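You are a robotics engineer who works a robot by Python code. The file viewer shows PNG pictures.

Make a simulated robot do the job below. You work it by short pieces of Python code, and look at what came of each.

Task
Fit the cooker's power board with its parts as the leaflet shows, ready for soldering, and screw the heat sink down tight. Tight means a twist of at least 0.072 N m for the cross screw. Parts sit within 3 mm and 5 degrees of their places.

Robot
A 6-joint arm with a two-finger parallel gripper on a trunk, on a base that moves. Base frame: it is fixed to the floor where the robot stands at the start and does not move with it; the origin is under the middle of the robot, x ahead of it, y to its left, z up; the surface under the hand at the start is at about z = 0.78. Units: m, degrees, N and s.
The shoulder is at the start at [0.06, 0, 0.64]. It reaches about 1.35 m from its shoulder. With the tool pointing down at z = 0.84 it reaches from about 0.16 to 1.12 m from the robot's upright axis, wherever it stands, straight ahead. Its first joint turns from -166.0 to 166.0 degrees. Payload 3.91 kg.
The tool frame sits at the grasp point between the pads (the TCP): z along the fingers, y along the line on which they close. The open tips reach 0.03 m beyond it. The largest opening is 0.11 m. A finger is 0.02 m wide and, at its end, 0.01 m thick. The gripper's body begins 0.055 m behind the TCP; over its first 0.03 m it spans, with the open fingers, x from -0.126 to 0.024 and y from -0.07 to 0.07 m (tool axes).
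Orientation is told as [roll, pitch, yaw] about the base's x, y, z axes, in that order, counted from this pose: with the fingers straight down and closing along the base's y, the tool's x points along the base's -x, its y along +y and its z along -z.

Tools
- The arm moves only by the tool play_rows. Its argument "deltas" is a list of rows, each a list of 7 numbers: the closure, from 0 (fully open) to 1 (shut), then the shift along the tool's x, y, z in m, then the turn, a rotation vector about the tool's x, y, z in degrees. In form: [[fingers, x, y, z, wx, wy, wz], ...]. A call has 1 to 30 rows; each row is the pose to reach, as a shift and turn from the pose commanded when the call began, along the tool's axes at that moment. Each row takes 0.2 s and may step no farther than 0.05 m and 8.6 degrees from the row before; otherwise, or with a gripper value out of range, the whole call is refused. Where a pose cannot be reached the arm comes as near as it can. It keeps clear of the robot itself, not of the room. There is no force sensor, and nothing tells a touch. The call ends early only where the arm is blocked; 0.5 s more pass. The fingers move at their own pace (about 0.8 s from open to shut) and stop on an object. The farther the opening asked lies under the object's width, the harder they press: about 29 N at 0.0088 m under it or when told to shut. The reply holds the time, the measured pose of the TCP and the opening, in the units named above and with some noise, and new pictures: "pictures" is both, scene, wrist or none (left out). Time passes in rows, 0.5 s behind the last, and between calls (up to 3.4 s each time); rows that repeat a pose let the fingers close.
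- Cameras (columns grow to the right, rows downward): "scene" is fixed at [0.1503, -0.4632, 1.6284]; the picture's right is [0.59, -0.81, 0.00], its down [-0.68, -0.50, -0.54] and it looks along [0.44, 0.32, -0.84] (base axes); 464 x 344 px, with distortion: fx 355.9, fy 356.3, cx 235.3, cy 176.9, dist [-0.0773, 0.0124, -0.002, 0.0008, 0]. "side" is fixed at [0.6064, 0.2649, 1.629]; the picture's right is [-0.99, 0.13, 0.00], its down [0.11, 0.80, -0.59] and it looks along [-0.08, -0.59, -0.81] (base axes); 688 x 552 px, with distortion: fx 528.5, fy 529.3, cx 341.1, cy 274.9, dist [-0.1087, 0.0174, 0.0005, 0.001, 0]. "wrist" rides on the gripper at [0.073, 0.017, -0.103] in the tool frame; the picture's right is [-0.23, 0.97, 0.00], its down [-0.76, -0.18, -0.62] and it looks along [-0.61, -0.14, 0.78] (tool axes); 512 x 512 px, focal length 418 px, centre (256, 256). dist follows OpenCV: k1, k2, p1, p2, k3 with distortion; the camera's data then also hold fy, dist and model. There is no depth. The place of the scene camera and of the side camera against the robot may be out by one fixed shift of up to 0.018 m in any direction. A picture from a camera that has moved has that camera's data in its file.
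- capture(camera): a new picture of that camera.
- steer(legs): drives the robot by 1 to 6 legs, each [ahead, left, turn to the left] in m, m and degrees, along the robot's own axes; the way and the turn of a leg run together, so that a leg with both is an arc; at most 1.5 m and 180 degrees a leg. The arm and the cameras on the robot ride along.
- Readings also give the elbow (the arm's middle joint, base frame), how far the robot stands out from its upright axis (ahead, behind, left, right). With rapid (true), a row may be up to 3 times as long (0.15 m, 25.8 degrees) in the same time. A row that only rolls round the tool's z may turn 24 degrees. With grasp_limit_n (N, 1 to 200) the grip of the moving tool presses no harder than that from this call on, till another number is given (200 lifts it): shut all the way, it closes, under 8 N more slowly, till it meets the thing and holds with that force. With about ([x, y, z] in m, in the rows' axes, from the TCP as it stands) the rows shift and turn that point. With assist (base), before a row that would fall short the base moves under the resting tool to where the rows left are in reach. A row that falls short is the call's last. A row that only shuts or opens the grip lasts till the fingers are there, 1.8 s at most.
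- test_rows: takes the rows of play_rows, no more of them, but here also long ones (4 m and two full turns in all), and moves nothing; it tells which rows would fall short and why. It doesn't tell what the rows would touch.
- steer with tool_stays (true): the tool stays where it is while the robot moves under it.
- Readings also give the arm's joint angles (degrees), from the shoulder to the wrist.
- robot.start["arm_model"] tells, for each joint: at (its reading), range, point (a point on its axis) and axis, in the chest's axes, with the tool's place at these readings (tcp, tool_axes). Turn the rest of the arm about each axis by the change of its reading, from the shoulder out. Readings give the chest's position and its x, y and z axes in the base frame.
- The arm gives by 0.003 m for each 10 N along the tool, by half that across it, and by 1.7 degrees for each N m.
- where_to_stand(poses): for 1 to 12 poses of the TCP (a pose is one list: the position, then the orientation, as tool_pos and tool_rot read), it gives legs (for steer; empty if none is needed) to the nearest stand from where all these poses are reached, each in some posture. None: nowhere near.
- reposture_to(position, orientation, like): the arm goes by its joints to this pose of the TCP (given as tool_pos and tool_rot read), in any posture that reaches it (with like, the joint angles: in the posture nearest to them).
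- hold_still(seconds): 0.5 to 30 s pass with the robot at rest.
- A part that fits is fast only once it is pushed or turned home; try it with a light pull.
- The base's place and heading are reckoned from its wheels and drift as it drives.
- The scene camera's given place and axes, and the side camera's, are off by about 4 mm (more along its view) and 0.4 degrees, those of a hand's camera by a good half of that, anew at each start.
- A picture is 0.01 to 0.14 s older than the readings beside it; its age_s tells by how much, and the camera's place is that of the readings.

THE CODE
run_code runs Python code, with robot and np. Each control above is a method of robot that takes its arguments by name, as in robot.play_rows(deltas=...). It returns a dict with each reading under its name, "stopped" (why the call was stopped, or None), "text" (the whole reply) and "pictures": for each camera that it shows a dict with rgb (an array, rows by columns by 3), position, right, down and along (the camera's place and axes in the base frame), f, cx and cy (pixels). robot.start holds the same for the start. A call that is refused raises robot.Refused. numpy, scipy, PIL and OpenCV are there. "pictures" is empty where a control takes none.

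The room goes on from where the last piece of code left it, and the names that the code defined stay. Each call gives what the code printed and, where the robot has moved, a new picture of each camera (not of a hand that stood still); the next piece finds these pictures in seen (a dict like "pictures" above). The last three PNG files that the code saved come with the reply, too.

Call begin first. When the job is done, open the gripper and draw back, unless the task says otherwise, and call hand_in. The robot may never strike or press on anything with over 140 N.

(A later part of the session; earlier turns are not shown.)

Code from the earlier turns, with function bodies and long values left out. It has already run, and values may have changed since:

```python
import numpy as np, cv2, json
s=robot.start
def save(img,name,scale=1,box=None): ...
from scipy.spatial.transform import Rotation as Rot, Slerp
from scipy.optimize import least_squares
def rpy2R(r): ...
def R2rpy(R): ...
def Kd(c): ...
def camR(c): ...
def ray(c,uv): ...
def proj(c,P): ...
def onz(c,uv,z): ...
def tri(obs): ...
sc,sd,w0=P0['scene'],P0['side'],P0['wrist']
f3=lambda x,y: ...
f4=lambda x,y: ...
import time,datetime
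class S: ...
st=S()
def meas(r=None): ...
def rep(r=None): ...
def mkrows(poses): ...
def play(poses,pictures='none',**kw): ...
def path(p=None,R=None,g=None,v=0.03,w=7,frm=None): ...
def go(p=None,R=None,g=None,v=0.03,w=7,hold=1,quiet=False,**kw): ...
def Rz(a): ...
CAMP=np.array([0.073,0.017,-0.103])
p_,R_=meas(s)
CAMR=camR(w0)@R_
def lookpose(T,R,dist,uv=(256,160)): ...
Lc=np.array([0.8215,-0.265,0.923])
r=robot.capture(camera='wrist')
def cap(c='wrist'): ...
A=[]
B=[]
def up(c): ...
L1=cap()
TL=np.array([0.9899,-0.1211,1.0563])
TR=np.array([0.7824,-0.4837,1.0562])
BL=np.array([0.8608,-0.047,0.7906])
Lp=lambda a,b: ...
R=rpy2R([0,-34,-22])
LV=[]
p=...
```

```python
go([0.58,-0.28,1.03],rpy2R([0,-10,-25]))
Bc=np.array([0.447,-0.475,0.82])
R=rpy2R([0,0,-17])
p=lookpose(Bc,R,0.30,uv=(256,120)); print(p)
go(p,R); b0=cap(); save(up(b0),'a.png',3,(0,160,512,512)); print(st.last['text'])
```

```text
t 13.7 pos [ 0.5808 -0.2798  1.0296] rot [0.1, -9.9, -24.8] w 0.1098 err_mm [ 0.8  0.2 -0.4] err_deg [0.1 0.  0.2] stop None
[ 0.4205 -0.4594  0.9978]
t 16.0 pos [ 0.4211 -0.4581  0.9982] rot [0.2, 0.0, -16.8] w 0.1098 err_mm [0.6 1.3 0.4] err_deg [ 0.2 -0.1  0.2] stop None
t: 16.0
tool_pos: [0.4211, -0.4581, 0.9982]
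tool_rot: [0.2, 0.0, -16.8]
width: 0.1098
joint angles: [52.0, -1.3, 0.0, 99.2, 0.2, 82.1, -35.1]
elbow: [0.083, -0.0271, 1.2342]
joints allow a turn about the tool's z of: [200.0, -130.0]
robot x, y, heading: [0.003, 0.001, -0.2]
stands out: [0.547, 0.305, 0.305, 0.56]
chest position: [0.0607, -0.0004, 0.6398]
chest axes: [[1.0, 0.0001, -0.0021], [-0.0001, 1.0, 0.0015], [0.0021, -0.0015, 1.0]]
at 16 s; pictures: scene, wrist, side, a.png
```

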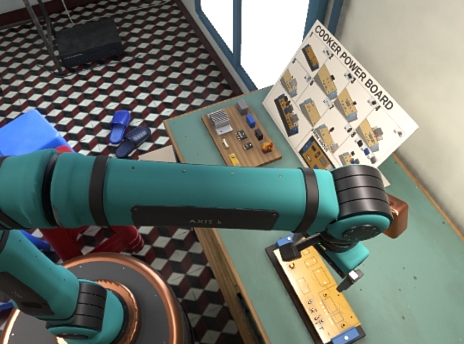

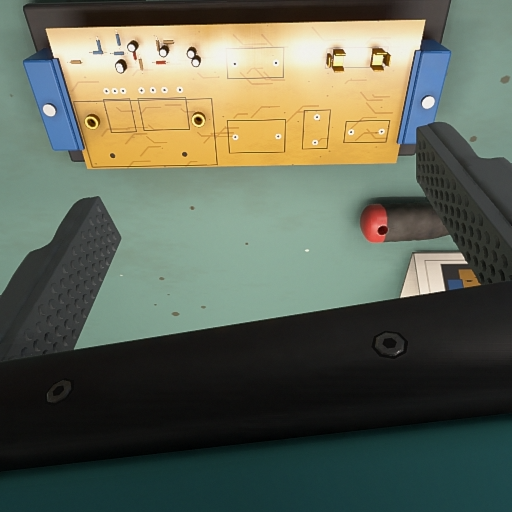

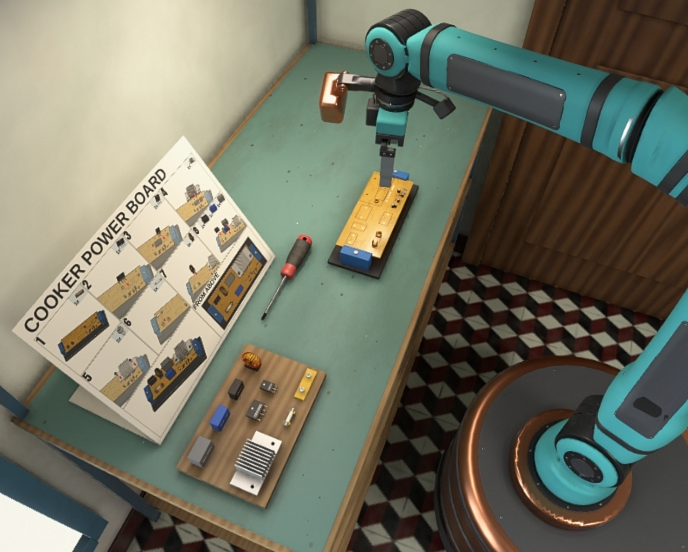

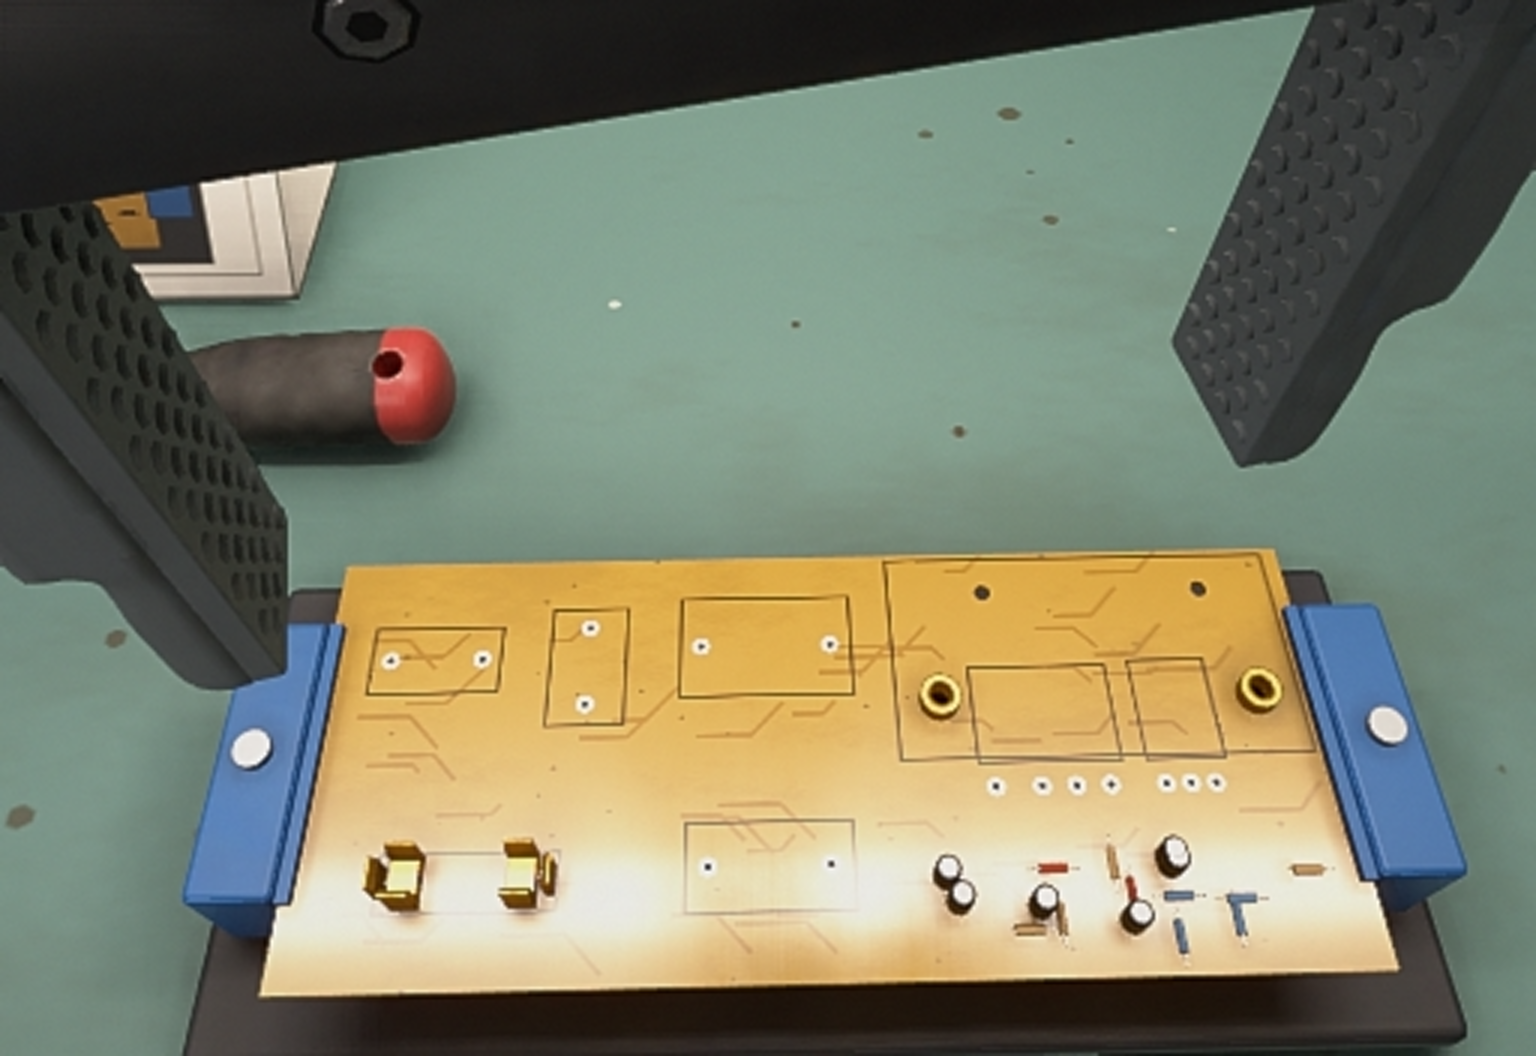

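```python
c=seen['side']
img=c['rgb'].copy(); box=(300,0,480,200); k=6
im=cv2.resize(img[box[1]:box[3],box[0]:box[2]],None,fx=k,fy=k,interpolation=cv2.INTER_CUBIC)
p,R=meas()
def toim(P): return tuple(int(round(x)) for x in (proj(c,P)-box[:2]+.5)*k-.5)
for x in np.arange(-.2,.151,.05):
    cv2.line(im,toim(p+R@[x,0,.05]),toim(p+R@[x,0,-.3]),(255,0,0) if abs(x)>1e-6 else (255,255,0),1)
for z in np.arange(-.3,.051,.05):
    cv2.line(im,toim(p+R@[-.2,0,z]),toim(p+R@[.15,0,z]),(255,0,0) if abs(z)>1e-6 else (255,255,0),1)
save(im,'a.png')
```

```text
at 16 s; pictures: a.png
```

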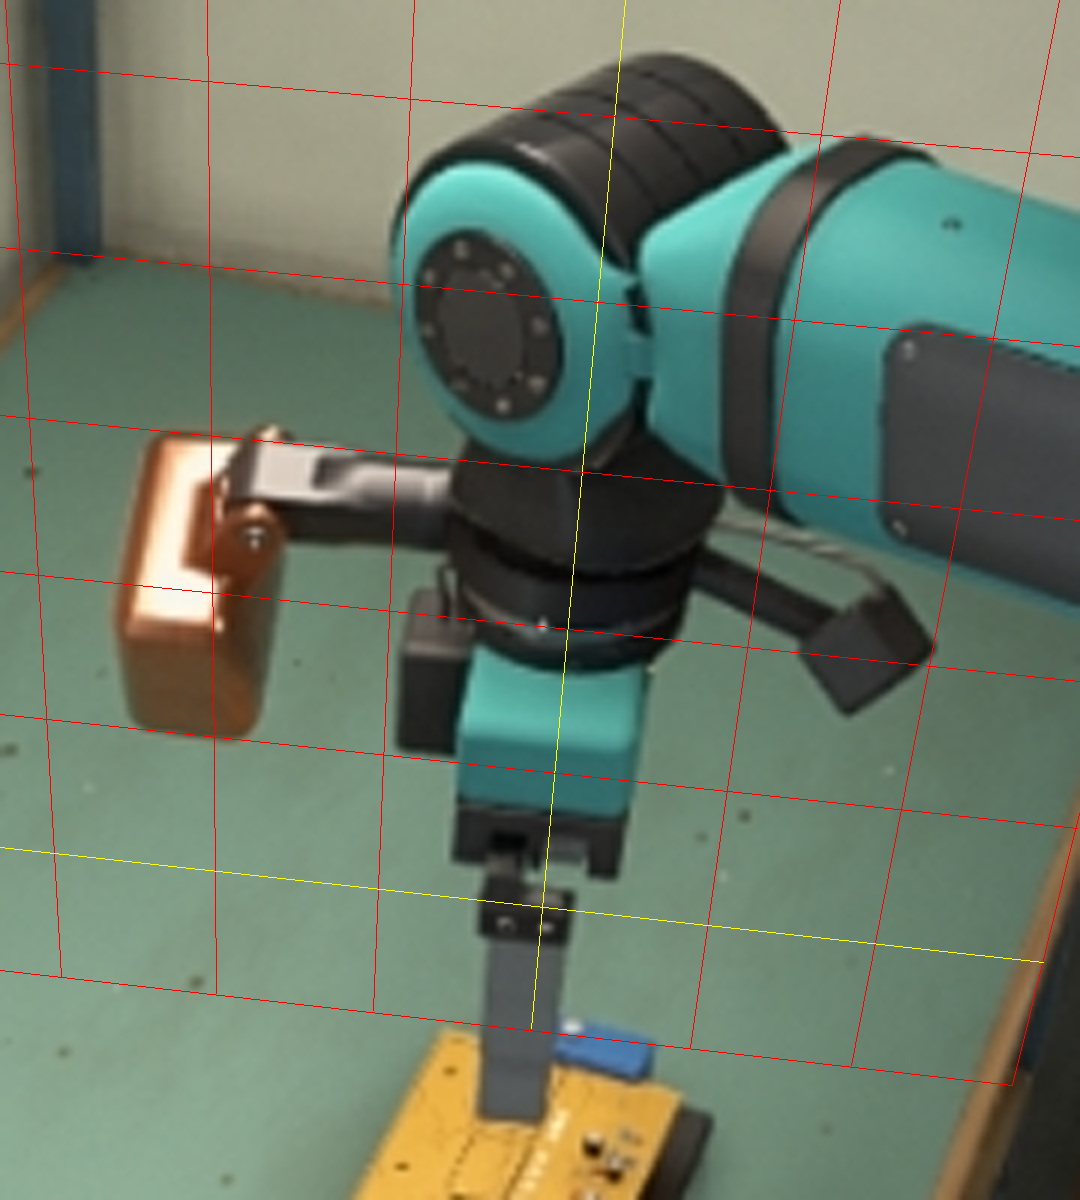

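```python
def cap(c='wrist'):
    r=robot.capture(camera=c)
    p=r['pictures'][c]; p['cp'],p['cR']=st.p.copy(),st.R.copy(); p['tp'],p['tR']=meas(); p['w']=st.last['width']; p['q']=st.last['joint angles']
    return p
b0['tp'],b0['tR']=meas(); b0['q']=st.last['joint angles']
BV=[b0]
fw=np.array([np.cos(np.radians(-29.8)),np.sin(np.radians(-29.8)),0]); rt=np.array([fw[1],-fw[0],0])
Bc=np.array([0.462,-0.483,0.82])
for (a,rpy,d) in [(0.05,[0,0,-30],.21),(-0.05,[0,0,-30],.21),(0,[0,0,-75],.25),(0.03,[0,0,-120],.22),(0,[0,0,-165],.25),(0,[0,0,-120],.32),(0,[0,15,-30],.25),(0.0,[0,0,15],.25),(0.03,[0,0,60],.22),(0,[0,0,60],.32),(0,[0,-15,-17],.26),(0.05,[0,0,-30],.19)]:
    R=rpy2R(rpy); p=lookpose(Bc+rt*a,R,d,uv=(256,140))
    assert p[2]>0.885,p
    go(p,R,hold=2); BV.append(cap())
def sheet(cs,name,n=4,k=1,crop=(0,160,512,512)):
    ims=[cv2.resize(up(c)[crop[1]:crop[3],crop[0]:crop[2]],None,fx=k,fy=k,interpolation=cv2.INTER_CUBIC) for c in cs]
    while len(ims)%n: ims.append(ims[0]*0)
    save(np.vstack([np.hstack(ims[i:i+n]) for i in range(0,len(ims),n)]),name)
sheet(BV[1:],'a.png',3)
save(up(BV[-1]),'b.png',3,(0,160,512,512))
```

```text
t 17.3 pos [ 0.4301 -0.5225  0.9117] rot [0.2, 0.1, -29.9] w 0.1098 err_mm [-1.6 -1.4  1.6] err_deg [ 0.2 -0.   0.1] stop None
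t 18.6 pos [ 0.4836 -0.434   0.9118] rot [0.0, 0.0, -29.7] w 0.1098 err_mm [2.2 0.3 1.7] err_deg [-0.   0.   0.3] stop None
t 20.5 pos [ 0.4605 -0.4607  0.9474] rot [0.0, 0.2, -75.1] w 0.1098 err_mm [-0.9 -1.   0.5] err_deg [ 0.2  0.1 -0.1] stop None
t 22.4 pos [ 0.4555 -0.502   0.9196] rot [-0.1, 0.2, -120.2] w 0.1098 err_mm [ 0.4 -1.3  0.3] err_deg [ 0.2 -0.  -0.2] stop None
t 24.3 pos [ 0.4862 -0.4821  0.9464] rot [-0.2, -0.2, -165.1] w 0.1098 err_mm [ 0.9  0.3 -0.5] err_deg [ 0.1  0.2 -0.1] stop None
t 26.5 pos [ 0.4974 -0.445   1.0104] rot [0.0, -0.1, -120.0] w 0.1098 err_mm [ 0.5  1.  -0.8] err_deg [-0.1  0.  -0. ] stop None
t 29.6 pos [ 0.474  -0.4837  0.9483] rot [0.0, 15.1, -29.9] w 0.1098 err_mm [-0.2  0.1 -0.1] err_deg [0.  0.1 0.1] stop None
t 31.6 pos [ 0.4403 -0.4836  0.9468] rot [0.3, -0.1, 15.2] w 0.1098 err_mm [ 1.6  0.  -0.1] err_deg [ 0.3 -0.   0.2] stop None
t 33.7 pos [ 0.4401 -0.5172  0.9188] rot [0.0, 0.0, 60.0] w 0.1098 err_mm [ 1.   0.1 -0.5] err_deg [ 0. -0. -0.] stop None
t 34.9 pos [ 0.4272 -0.5191  1.0113] rot [-0.1, -0.1, 60.0] w 0.1098 err_mm [0.1 0.9 0.1] err_deg [ 0.  -0.1 -0. ] stop None
t 37.8 pos [ 0.4058 -0.4579  0.945 ] rot [0.3, -14.9, -17.2] w 0.1098 err_mm [0.1 1.3 0.4] err_deg [ 0.3  0.  -0.1] stop None
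t 39.4 pos [ 0.4373 -0.526   0.8926] rot [-0.1, 0.0, -29.8] w 0.1098 err_mm [-0.1  0.5  0.9] err_deg [-0.1  0.   0.2] stop None
at 39 s; pictures: scene, wrist, side, a.png, b.png
```

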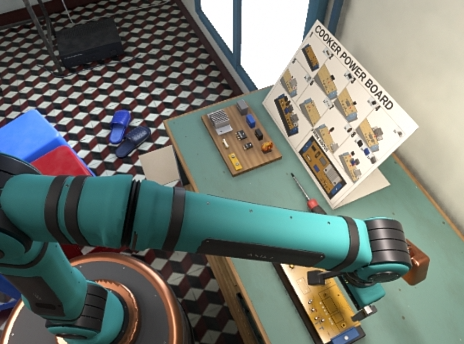

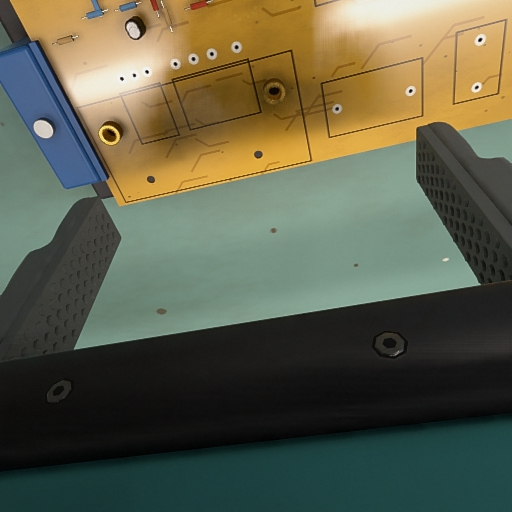

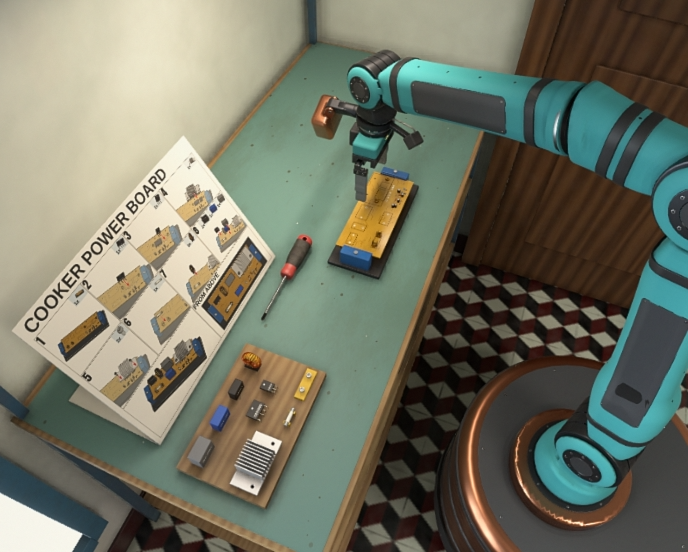

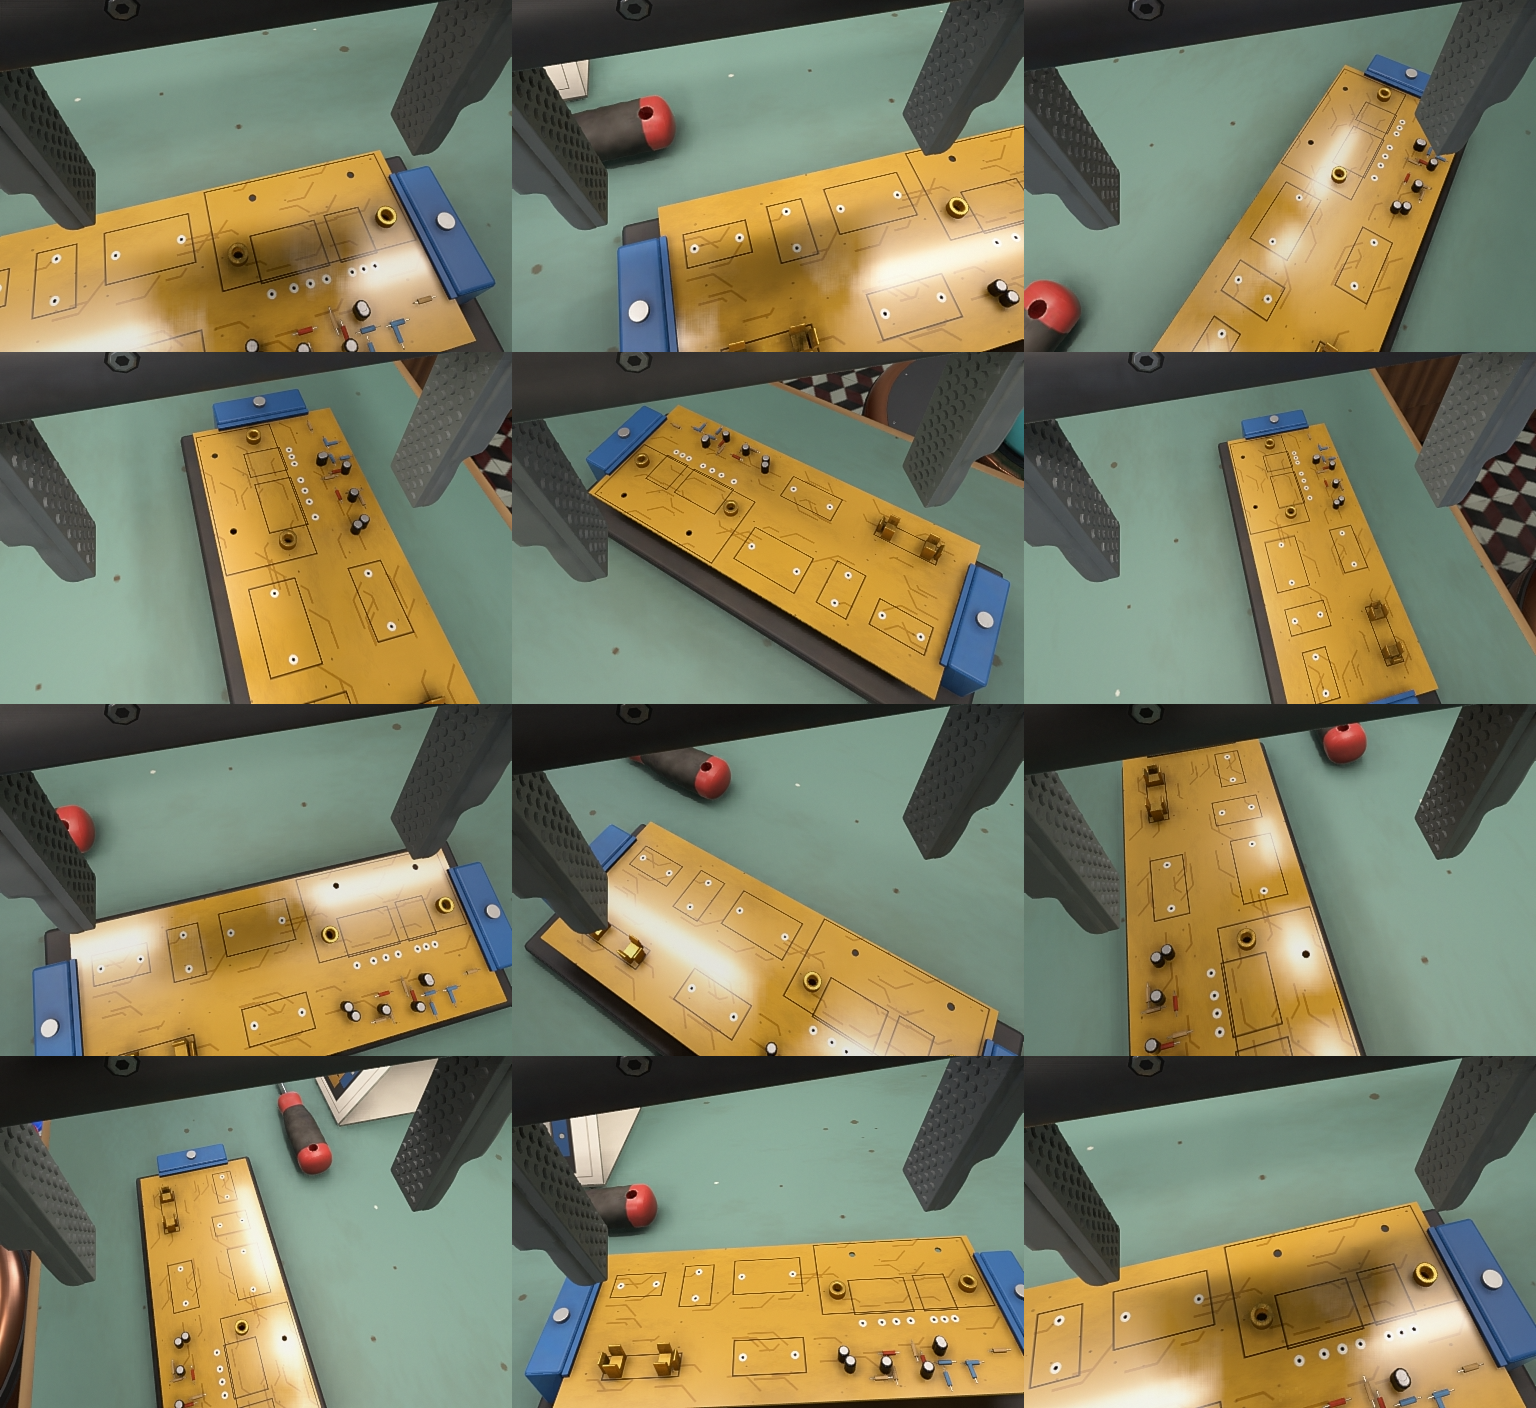

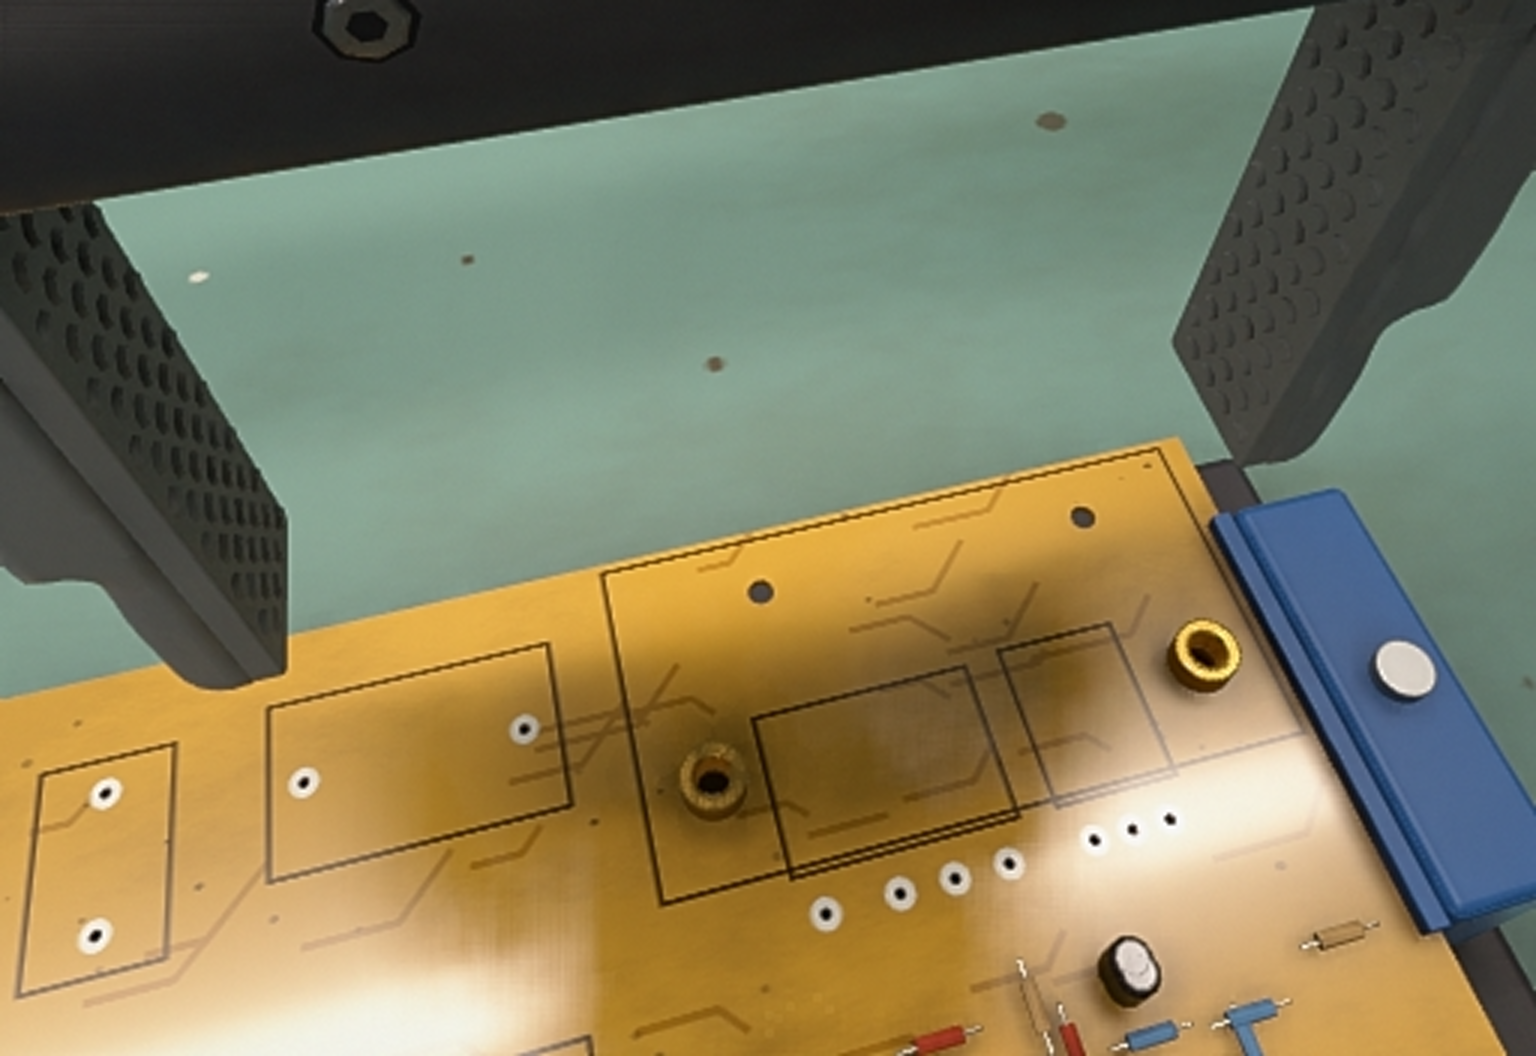

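```python
def U(x,y,k=3,oy=160,ox=0): # from upright enlarged picture to raw pixel
    return np.array([511-((x+.5)/k-.5+ox),511-((y+.5)/k-.5+oy)])
H0=dict(k1=(391,661),k2=(483,659),c1=(590,628),c2=(585,704),g1=(701,646),g2=(830,644),b1=(708,866),b2=(831,863),r1=(996,786),r2=(1042,785),r3=(1077,785),r4=(1111,784),t1=(1166,783),t2=(1191,783),t3=(1216,782),h1=(982,593),h2=(1198,589))
H12=dict(c1=(105,793),c2=(95,936),g1=(303,782),g2=(524,729),r1=(826,914),r2=(900,893),r3=(955,878),r4=(1010,864),t1=(1094,840),t2=(1132,829),t3=(1170,819),h1=(761,592),h2=(1083,517))
for k in H12: print(k,tri([(BV[0],U(*H0[k])),(BV[12],U(*H12[k]))]))
```

```text
c1 (array([ 0.4794, -0.4457,  0.8247]), [1.0, 1.7])
c2 (array([ 0.464 , -0.4372,  0.8242]), [1.0, 1.8])
g1 (array([ 0.4625, -0.4658,  0.8252]), [0.9, 1.6])
g2 (array([ 0.4482, -0.4916,  0.8252]), [0.9, 1.6])
r1 (array([ 0.4045, -0.5069,  0.8196]), [0.7, 1.1])
r2 (array([ 0.3999, -0.5162,  0.818 ]), [0.7, 1.0])
r3 (array([ 0.3964, -0.5235,  0.8159]), [0.7, 1.1])
r4 (array([ 0.3926, -0.5302,  0.8158]), [0.4, 0.6])
t1 (array([ 0.3869, -0.5418,  0.8135]), [0.3, 0.4])
t2 (array([ 0.3843, -0.5475,  0.8116]), [0.1, 0.2])
t3 (array([ 0.3815, -0.5517,  0.8134]), [0.1, 0.1])
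h1 (array([ 0.4402, -0.5282,  0.8274]), [0.8, 1.3])
h2 (array([ 0.4204, -0.5843,  0.8058]), [0.6, 0.9])
at 39 s; pictures: none, as the robot has not moved
```

```python
from scipy import ndimage as ni
names=list(H0)
def blobs(c):
    im=c['rgb'].astype(float)
    b=im[...,2]
    ring=ni.gaussian_filter(b,2.2)-ni.gaussian_filter(b,0.8)
    mx=(ring==ni.maximum_filter(ring,5))&(ring>8)
    ys,xs=np.nonzero(mx)
    return np.c_[xs,ys].astype(float),ring
def refine(c,uv,P=None,big=False):
    im=c['rgb'].astype(float)
    ch=im[...,0] if big else im[...,2]
    d=np.linalg.norm(np.array(c['position'])-P) if P is not None else .22
    rad=418/d*(0.0026 if big else 0.00135)
    uv=np.array(uv,float)
    if min(uv)<8 or max(uv)>503: return None
    for it in range(8):
        g=np.linspace(-rad,rad,21);X,Y=np.meshgrid(g,g);m=X**2+Y**2<=rad**2
        v=ni.map_coordinates(ch,[uv[1]+Y,uv[0]+X],order=3,mode='nearest',prefilter=False)
        hi=np.percentile(v[m],70);lo=v[m].min()
        w=np.clip(hi-(hi-lo)*.25-v,0,None)*m
        if w.sum()<=0 or hi-lo<15: return None
        uv=uv+[(w*X).sum()/w.sum(),(w*Y).sum()/w.sum()]
    return uv
PW={k:onz(BV[0],refine(BV[0],U(*H0[k]),big=k[0]=='h'),0.82) for k in names}
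def detect(c,PW,projf=None,maxshift=14):
    B,ring=blobs(c)
    ks=[k for k in PW if k[0]!='h']
    pr=np.array([(projf or proj)(c,PW[k]) for k in ks])
    best=None
    rm=ni.maximum_filter(np.clip(ring,0,25),3)
    for dx in range(-maxshift,maxshift+1):
        for dy in range(-maxshift,maxshift+1):
            sc_=ni.map_coordinates(rm,[pr[:,1]+dy,pr[:,0]+dx],order=1).sum()-0.02*np.hypot(dx,dy)
            if best is None or sc_>best[0]: best=(sc_,dx,dy)
    sh=np.array(best[1:]);out={}
    for k,q in zip(ks,pr):
        d=np.linalg.norm(B-(q+sh),axis=1);i=d.argmin()
        if d[i]<3.5:
            u=refine(c,B[i],PW[k])
            if u is not None and np.linalg.norm(u-B[i])<1.5: out[k]=u
    return out,sh
OB=[]
for c in BV:
    o,sh=detect(c,PW); OB.append(o); print(len(o),sh)
for k in names:
    ob=[(c,o[k]) for c,o in zip(BV,OB) if k in o]
    if len(ob)>2: print(k,tri(ob))
```

```text
10 [0 0]
8 [ 3 -4]
5 [1 0]
3 [ 4 -4]
0 [ 0 -9]
2 [-3 -6]
9 [  5 -12]
11 [ 2 -2]
5 [1 0]
7 [ 0 -2]
4 [2 3]
10 [1 2]
8 [3 1]
c2 (array([ 0.466 , -0.4364,  0.8193]), [2.7, 3.1, 1.2, 2.4, 2.5, 1.0, 2.4, 2.6])
g2 (array([ 0.4459, -0.4926,  0.8169]), [1.7, 1.0, 1.6, 0.5])
b1 (array([ 0.4224, -0.4438,  0.8166]), [2.5, 6.4, 1.6, 11.2, 4.5, 1.8, 3.4, 5.4, 4.4])
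b2 (array([ 0.4085, -0.4672,  0.8193]), [0.8, 1.6, 2.4, 3.0, 0.8, 2.2, 3.0])
r1 (array([ 0.404 , -0.5065,  0.8198]), [0.7, 2.6, 0.9, 2.5, 1.5, 3.2, 2.3, 2.8])
r2 (array([ 0.4003, -0.5164,  0.814 ]), [1.8, 2.8, 7.6, 8.4, 5.2, 1.6, 5.2, 5.1, 1.3])
r3 (array([ 0.3971, -0.5232,  0.8118]), [2.8, 2.4, 7.6, 6.6, 6.8, 6.8, 2.6])
r4 (array([ 0.3934, -0.53  ,  0.8113]), [3.0, 2.4, 8.3, 6.9, 7.1, 7.2, 3.2])
t1 (array([ 0.3877, -0.5424,  0.8087]), [2.3, 3.2, 6.6, 8.6, 7.9, 2.5])
t2 (array([ 0.3849, -0.5473,  0.8091]), [2.0, 3.4, 6.1, 8.4, 7.5, 2.6])
t3 (array([ 0.3821, -0.5521,  0.81  ]), [1.7, 3.4, 5.3, 8.0, 6.9, 2.4])
at 39 s; pictures: none, as the robot has not moved
```

```python
CL={1:dict(c1=(56,259),c2=(54,300),g1=(116,255),g2=(181,239),r1=(271,294),t3=(375,266),h1=(252,198),h2=(350,175)),
2:dict(k1=(694,248),k2=(739,237),c1=(786,211),c2=(797,247),g1=(840,208),g2=(897,195),b1=(885,314),b2=(941,297),h1=(952,158),r1=(997,242)),
3:dict(k2=(1221,333),c1=(1238,280),c2=(1268,299),g1=(1272,241),g2=(1299,197),b1=(1354,286),b2=(1374,242),r1=(1374,178),t3=(1402,122),h1=(1311,142),h2=(1345,89)),
4:dict(g1=(293,659),g2=(274,593),b1=(391,626),b2=(368,573),r1=(315,517),t3=(289,449),h1=(233,531),h2=(214,455)),
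5:dict(k1=(920,636),k2=(882,615),c1=(834,603),c2=(848,575),g1=(796,571),g2=(752,546),b1=(829,507),b2=(793,489),r1=(733,481),h1=(689,533),h2=(624,495)),
6:dict(k1=(1325,693),k2=(1315,657),c1=(1294,621),c2=(1320,615),g1=(1291,584),g2=(1282,552),b1=(1354,564),b2=(1345,537),h1=(1255,507),h2=(1243,457)),
7:dict(k1=(100,968),k2=(140,959),c1=(183,935),c2=(189,968),g1=(230,933),g2=(281,920),b1=(254,1026),b2=(302,1012),r1=(357,965),h1=(336,885),h2=(415,867)),
8:dict(k1=(643,857),k2=(669,873),c1=(708,882),c2=(689,909),g1=(740,910),g2=(785,937),b1=(691,988),b2=(733,1017),r1=(813,1030),h1=(855,953),h2=(951,1006)),
9:dict(k1=(1226,757),k2=(1233,780),c1=(1249,808),c2=(1222,812),g1=(1252,844),g2=(1264,890),b1=(1166,864),b2=(1171,909),r1=(1211,972),h1=(1306,954)),
10:dict(g1=(244,1253),g2=(252,1289),b1=(181,1270),b2=(185,1302),r1=(217,1352),h1=(284,1338),c1=(241,1222),c2=(221,1225)),
11:dict(k1=(620,1286),k2=(656,1283),c1=(698,1272),c2=(695,1298),g1=(743,1276),g2=(793,1274),b1=(743,1357),b2=(794,1355),r1=(862,1323),h1=(852,1254),h2=(938,1249))}
seed={0:{k:U(*v) for k,v in H0.items()},12:{k:U(*v) for k,v in H12.items()}}
for i,d in CL.items(): seed[i]={k:U(v[0]%512,v[1]%352,1) for k,v in d.items()}
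PW={k:onz(BV[0],U(*H0[k]),.82) for k in names}
def hole(c,uv,dist,big=False):
    # fit of a dark centre within a light ring, by template correlation
    im=c['rgb'].astype(float); ch=im[...,0] if big else im.mean(2)
    if min(uv)<6 or max(uv)>505: return None,0
    s_=418/dist/1000
    s1=max(.6,s_*(1.1 if big else .45)); s2=s1*2
    x0,y0=int(round(uv[0])),int(round(uv[1])); n=14
    P=np.pad(ch,n,mode='edge')[y0:y0+2*n+1,x0:x0+2*n+1]
    P=cv2.resize(P,None,fx=8,fy=8,interpolation=cv2.INTER_CUBIC)
    D=cv2.GaussianBlur(P,(0,0),s2*8)-cv2.GaussianBlur(P,(0,0),s1*8)
    yy,xx=np.mgrid[:D.shape[0],:D.shape[1]]; X=(xx+.5)/8-.5-n+x0;Y=(yy+.5)/8-.5-n+y0
    rr=np.hypot(X-uv[0],Y-uv[1]); D2=np.where(rr<2.0,D,-1e9); j=np.unravel_index(D2.argmax(),D.shape)
    if rr[j]>1.8: return None,0
    return np.array([X[j],Y[j]]),D[j]
OB=[]
for i,c in enumerate(BV):
    ks=list(seed[i]); Hh,_=cv2.findHomography(np.array([PW[k][:2] for k in ks]),np.array([seed[i][k] for k in ks]),0)
    o={}
    for k in names:
        q=Hh@np.r_[PW[k][:2],1]; q=q[:2]/q[2]
        u,sv=hole(c,q,np.linalg.norm(PW[k]-c['position']),k[0]=='h')
        if u is not None and sv>6: o[k]=u
    OB.append(o); print(i,len(o),[k for k in names if k not in o])
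def pinp(Cp,CR,P,f=417.8,cx=255.5):
    Q=(np.atleast_2d(P)-Cp)@CR.T; return Q[:,:2]/Q[:,2:]*f+cx
# free poses, planar points
def unp(x):
    pts=np.c_[x[:34].reshape(17,2),np.full(17,.82)]; return pts,x[34:34+78].reshape(13,6),x[-1]
def res(x):
    pts,ps,f=unp(x); r=[]
    for i,c in enumerate(BV):
        CR=camR(c)@Rot.from_rotvec(ps[i,3:]).as_matrix().T; Cp=c['position']+ps[i,:3]
        ks=[names.index(k) for k in OB[i]]
        r.append((pinp(Cp,CR,pts[ks],f)-np.array(list(OB[i].values()))).ravel()/.15)
    r.append(ps[:,:3].ravel()/.01); r.append(ps[:,3:].ravel()/.03); r.append([(f-417.8)/5])
    return np.concatenate(r)
x0=np.r_[np.array([PW[k][:2] for k in names]).ravel(),np.zeros(78),417.8]
so=least_squares(res,x0,loss='soft_l1',x_scale='jac'); pts,ps,f=unp(so.x)
r=res(so.x)[:-79]*.15; print('rms',r.std(),np.abs(r).max(),f)
for i,c in enumerate(BV): print(i,np.round(c['cR'].T@ps[i,:3]*1000,1),np.round(np.degrees(c['cR'].T@ps[i,3:]),2), np.round(c['tR'].T@(c['position']-c['tp'])*1000,1))
for k,p in zip(names,pts): print(k,np.round([(p-pts[8])@rt*1000,(p-pts[8])@fw*1000],2))
```

```text
0 17 []
1 13 ['k1', 'k2', 'b1', 'b2']
2 11 ['r3', 'r4', 't1', 't2', 't3', 'h2']
3 16 ['k1']
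4 13 ['k1', 'k2', 'c1', 'c2']
5 17 []
6 10 ['c1', 'g1', 'g2', 'r1', 'r3', 't1', 'h1']
7 17 []
8 12 ['r3', 'r4', 't1', 't2', 't3']
9 13 ['t1', 't2', 't3', 'h2']
10 11 ['k2', 'c1', 't1', 't2', 't3', 'h2']
11 17 []
12 13 ['k1', 'k2', 'b1', 'b2']
rms 0.4342752081144105 4.915315783441201 417.5267109797433
0 [ 1.2  0.6 -0.6] [ 0.19 -0.12  0.16] [  73.4   15.4 -102.1]
1 [-0.8 -0.8 -1.1] [0.27 0.09 0.11] [  73.4   18.4 -101.8]
2 [-0.   0.7 -0.3] [ 0.29  0.03 -0.04] [  74.1   15.7 -101.6]
3 [-0.6 -1.5 -0.9] [ 0.09 -0.07  0.06] [  73.1   18.2 -101.4]
4 [-2.4  0.5  0. ] [ 0.12 -0.11  0.11] [  73.7   15.8 -102.4]
5 [-2.4  1.6 -0.5] [0.19 0.01 0.09] [  71.7   16.2 -102.8]
6 [16.8 19.3 15.7] [ 4.94 -3.98 -1.69] [  73.7   17.2 -102.9]
7 [ 0.1 -0.5  0.2] [ 0.36 -0.21  0.11] [  73.7   17.8 -102.9]
8 [0.1 1.  1. ] [0.36 0.   0.18] [  74.1   17.  -103.8]
9 [-0.9  1.   0. ] [0.41 0.14 0.05] [  74.2   18.8 -103.5]
10 [2.  1.3 0.2] [ 0.39 -0.44 -0.03] [  73.1   17.7 -102.5]
11 [ 0.6 -0.4 -1.9] [0.09 0.29 0.05] [  72.1   16.4 -102. ]
12 [ 0.5 -0.6  0.8] [0.28 0.11 0.08] [  72.7   16.6 -104.6]
k1 [-137.05   28.98]
k2 [-115.95   29.36]
c1 [-91.46  36.76]
c2 [-91.19  18.69]
g1 [-65.28  32.13]
g2 [-35.15  32.61]
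b1 [-62.51 -16.04]
b2 [-36.45 -15.64]
r1 [0. 0.]
r2 [10.04  0.13]
r3 [17.59  0.25]
r4 [25.14  0.38]
t1 [37.24  0.55]
t2 [42.69  0.63]
t3 [48.17  0.72]
h1 [ 1.83 45.23]
h2 [54.1  46.03]
at 39 s; pictures: none, as the robot has not moved
```

```python
use=[i for i in range(13) if i!=6]
def fitcal(mode,sp=.0004,sr=.001,verbose=True):
    def unp(x):
        pts=np.c_[x[:34].reshape(17,2),np.full(17,x[34])]
        pts[:,2]+=(pts[:,:2]-Bc[:2])@x[41:43]
        return pts,x[35:38],Rot.from_rotvec(x[38:41]).as_matrix()@CAMR,x[43],x[44:].reshape(-1,6)
    def res(x):
        pts,t,CR,f,ps=unp(x); r=[]
        for j,i in enumerate(use):
            c=BV[i]
            if mode=='cmd': p,R=c['cp'],c['cR']
            elif mode=='meas': p,R=c['tp'],c['tR']
            else: R=camR(c).T@CAMR; p=c['position']-R@CAMP
            p=p+ps[j,:3]; R=Rot.from_rotvec(ps[j,3:]).as_matrix()@R
            ks=[names.index(k) for k in OB[i]]
            r.append((pinp(p+R@t,CR@R.T,pts[ks],f)-np.array(list(OB[i].values()))).ravel()/.12)
        r.append(ps[:,:3].ravel()/sp); r.append(ps[:,3:].ravel()/sr); r.append([(f-417.8)/.3])
        return np.concatenate(r)
    x0=np.r_[np.array([PW[k][:2] for k in names]).ravel(),.82,CAMP,0,0,0,0,0,417.8,np.zeros(6*len(use))]
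    so=least_squares(res,x0,loss='soft_l1',x_scale='jac'); o=unp(so.x)
    r=res(so.x)[:-1-6*len(use)]*.12
    print(mode,'cost',so.cost,'rms',r.std(),'z',so.x[34],'slope',so.x[41:43],'t',o[1],'rot',np.degrees(so.x[38:41]),'f',o[3])
    print(' pose scatter',o[4][:,:3].std(0)*1000,np.degrees(o[4][:,3:].std(0)), 'span',np.linalg.norm(o[0][15]-o[0][16]),np.linalg.norm(o[0][4]-o[0][5]))
    if verbose: print(np.round(np.c_[o[4][:,:3]*1000,np.degrees(o[4][:,3:])],2))
    return o
oc=fitcal('cmd');om=fitcal('meas',verbose=False);ok=fitcal('cam',verbose=False)
```

```text
cmd cost 111.56400429233854 rms 0.18575494420422461 z 0.8212375274187158 slope [ 0.001  -0.0015] t [ 0.0711  0.0181 -0.1033] rot [-0.0989  0.4239 -0.2237] f 417.85616230525574
 pose scatter [0.5808 0.3718 0.6998] [0.0478 0.0238 0.1249] span 0.05200224299368074 0.029960042518063463
[[ 0.    0.97 -0.06  0.07 -0.03  0.04]
 [-1.53 -0.29  1.43  0.05  0.02  0.07]
 [ 0.67  0.12  0.41 -0.03  0.01  0.17]
 [-0.2  -0.33 -0.42  0.   -0.02 -0.08]
 [ 0.18 -0.25 -0.37  0.01 -0.02 -0.21]
 [-0.02 -0.06 -0.35 -0.01  0.03 -0.07]
 [-0.05  0.07  0.05 -0.04 -0.    0.03]
 [ 0.26 -0.28 -0.54 -0.   -0.    0.17]
 [ 0.02 -0.21 -0.2  -0.05  0.   -0.03]
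 [ 0.44  0.18 -0.03  0.02 -0.03 -0.03]
 [-0.04  0.54  0.43  0.11 -0.   -0.2 ]
 [-1.02  0.15  1.75 -0.06  0.04  0.15]]
meas cost 95.475886657522 rms 0.18501310099255566 z 0.8198158418002589 slope [-0.0005 -0.0001] t [ 0.072   0.0183 -0.1032] rot [-0.1126  0.4318 -0.2214] f 417.8333006319738
 pose scatter [0.6331 0.412  0.5015] [0.0301 0.0255 0.0414] span 0.05228747937941084 0.030157156841321742
cam cost 97.90538188691556 rms 0.18978568574210056 z 0.8249824659355911 slope [0.0001 0.0013] t [ 0.0708  0.0179 -0.1058] rot [ 0.0051  0.4143 -0.1742] f 417.84281034199944
 pose scatter [0.6217 0.4619 0.562 ] [0.0259 0.0244 0.0565] span 0.051631564671010884 0.029763657575751938
at 39 s; pictures: none, as the robot has not moved
```

```python
CT=np.array([0.0713,0.0182,-0.1033]); CRr=oc[2].copy()
# board frame: origin at hole r1, x to the right, y away from the robot
pw=oc[0].copy()
d_=pw[14]-pw[8]; d2=pw[16]-pw[15]; d3=pw[5]-pw[0]
print(np.degrees(np.arctan2(d_[1],d_[0]))+90,np.degrees(np.arctan2(d2[1],d2[0]))+90)
YB=np.degrees(np.arctan2((d_+d2)[1],(d_+d2)[0]))+90
BR=np.array([Rz(YB)@[0,-1,0],Rz(YB)@[1,0,0],[0,0,1]]).T; BO=pw[8].copy(); BO[2]=.8212
for k,p in zip(names,pw): print(k,np.round(BR.T@(p-BO)*1000,2))
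HP=np.array([[x,y,z] for x,ys,zs in [(-.128,(-.05,.05),(-.07,-.16)),(.105,(-.005,.04),(-.08,-.13)),(.025,(-.07,.07),(-.055,-.1)),(-.025,(-.07,.07),(-.055,-.1)),(.01,(-.066,.066),(.03,)),(-.01,(-.066,.066),(.03,))] for y in ys for z in zs])
Lu=(TR-TL)/np.linalg.norm(TR-TL); Lv=(BL-TL)-Lu*((BL-TL)@Lu); Lh=np.linalg.norm(Lv); Lv/=Lh; Ln=np.cross(Lv,Lu); Ln*=np.sign(Ln[2]); Lw=np.linalg.norm(TR-TL)
def leafclear(p,R,pts=None):
    Q=p+(HP if pts is None else pts)@R.T-TL
    a,b,n=Q@Lu,Q@Lv,Q@Ln
    da=np.maximum(0,np.maximum(-a,a-Lw)); db=np.maximum(0,-b)
    return np.min(np.where((da==0)&(db==0),n,np.sqrt(da**2+db**2+np.maximum(n,0)**2)))
def go(p=None,R=None,g=None,v=0.03,w=7,hold=1,quiet=False,clear=.012,**kw):
    ps=path(p,R,g,v,w); ps+= [ps[-1]]*hold
    cl=min(leafclear(q[1],q[2]) for q in ps)
    assert cl>clear,('leaflet',cl)
    r=play(ps,**kw)
    if not quiet: rep(r)
    return r
def Y(a,pitch=0,roll=0): return rpy2R([roll,pitch,a])
go([0.46,-0.45,0.99],Y(-30))
Tc=np.array([0.70,-0.075,0.805])
TV=[]
for (a,b,yaw,d) in [(0,0,-17,.30),(0.05,-0.03,-30,.21),(-0.05,-0.03,-30,.22),(0,0,-75,.26),(0.0,0,-120,.24),(0.06,0,-120,.22),(0,0,15,.27),(0,0,60,.24),(-0.05,0,60,.23)]:
    R=Y(yaw); p=lookpose(Tc+rt*a+fw*b,R,d,uv=(256,140))
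    assert p[2]>0.89,p
    go(p,R,hold=2); TV.append(cap())
sheet(TV,'a.png',3)
save(up(TV[1]),'b.png',3,(0,160,512,512)); save(up(TV[2]),'c.png',3,(0,160,512,512))
```

```text
-29.24762880189604 -29.24005338950593
k1 [-135.81   30.92   -0.05]
k2 [-114.82   30.96   -0.03]
c1 [-90.38  37.94   0.  ]
c2 [-90.38  19.96  -0.03]
g1 [-64.42  32.94   0.02]
g2 [-34.46  32.96   0.04]
b1 [-62.42 -15.    -0.06]
b2 [-36.49 -15.    -0.04]
r1 [0.   0.   0.02]
r2 [ 9.99 -0.01  0.03]
r3 [17.5  -0.01  0.03]
r4 [25.01  0.    0.04]
t1 [37.06 -0.01  0.05]
t2 [42.49 -0.01  0.05]
t3 [47.94 -0.    0.06]
h1 [ 2.51 44.95  0.09]
h2 [54.51 44.95  0.13]
t 40.9 pos [ 0.4615 -0.4493  0.9912] rot [-0.2, 0.0, -29.8] w 0.1098 err_mm [1.5 0.7 1.2] err_deg [-0.2  0.1  0.2] stop None
t 44.6 pos [ 0.6634 -0.0531  0.9794] rot [-0.3, 0.0, -17.0] w 0.1098 err_mm [0.5 0.2 1.5] err_deg [-0.3  0.1  0. ] stop None
t 45.8 pos [ 0.6435 -0.0975  0.896 ] rot [0.3, 0.1, -29.9] w 0.1098 err_mm [-0.2  0.7  0.9] err_deg [ 0.3 -0.1  0.1] stop None
t 47.1 pos [ 0.69   -0.0074  0.9052] rot [0.1, 0.0, -29.7] w 0.1098 err_mm [-0.5  1.3  0.9] err_deg [ 0.1 -0.   0.3] stop None
t 49.0 pos [ 0.7    -0.0468  0.9424] rot [0.1, -0.2, -75.1] w 0.1098 err_mm [0.7 1.  1.3] err_deg [-0.2 -0.1 -0.1] stop None
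t 50.9 pos [ 0.7139 -0.0607  0.9239] rot [-0.3, -0.1, -120.0] w 0.1098 err_mm [0.5 0.3 1.2] err_deg [ 0.1  0.3 -0. ] stop None
t 52.0 pos [ 0.6777 -0.1174  0.9058] rot [-0.3, 0.1, -119.8] w 0.1098 err_mm [-0.5  1.3  1.5] err_deg [0.2 0.2 0.2] stop None
t 56.5 pos [ 0.6682 -0.0759  0.9521] rot [0.1, 0.0, 15.3] w 0.1098 err_mm [-0.6 -0.   1.8] err_deg [0.1 0.  0.3] stop None
t 58.4 pos [ 0.6857 -0.0891  0.924 ] rot [0.2, -0.1, 59.9] w 0.1098 err_mm [-0.9 -0.1  1.3] err_deg [ 0.2  0.1 -0.1] stop None
t 59.4 pos [ 0.7153 -0.0422  0.9134] rot [0.1, 0.0, 59.9] w 0.1098 err_mm [ 1.1  0.6 -0.1] err_deg [ 0.1  0.1 -0.1] stop None
at 59 s; pictures: scene, wrist, side, a.png, b.png, c.png
```

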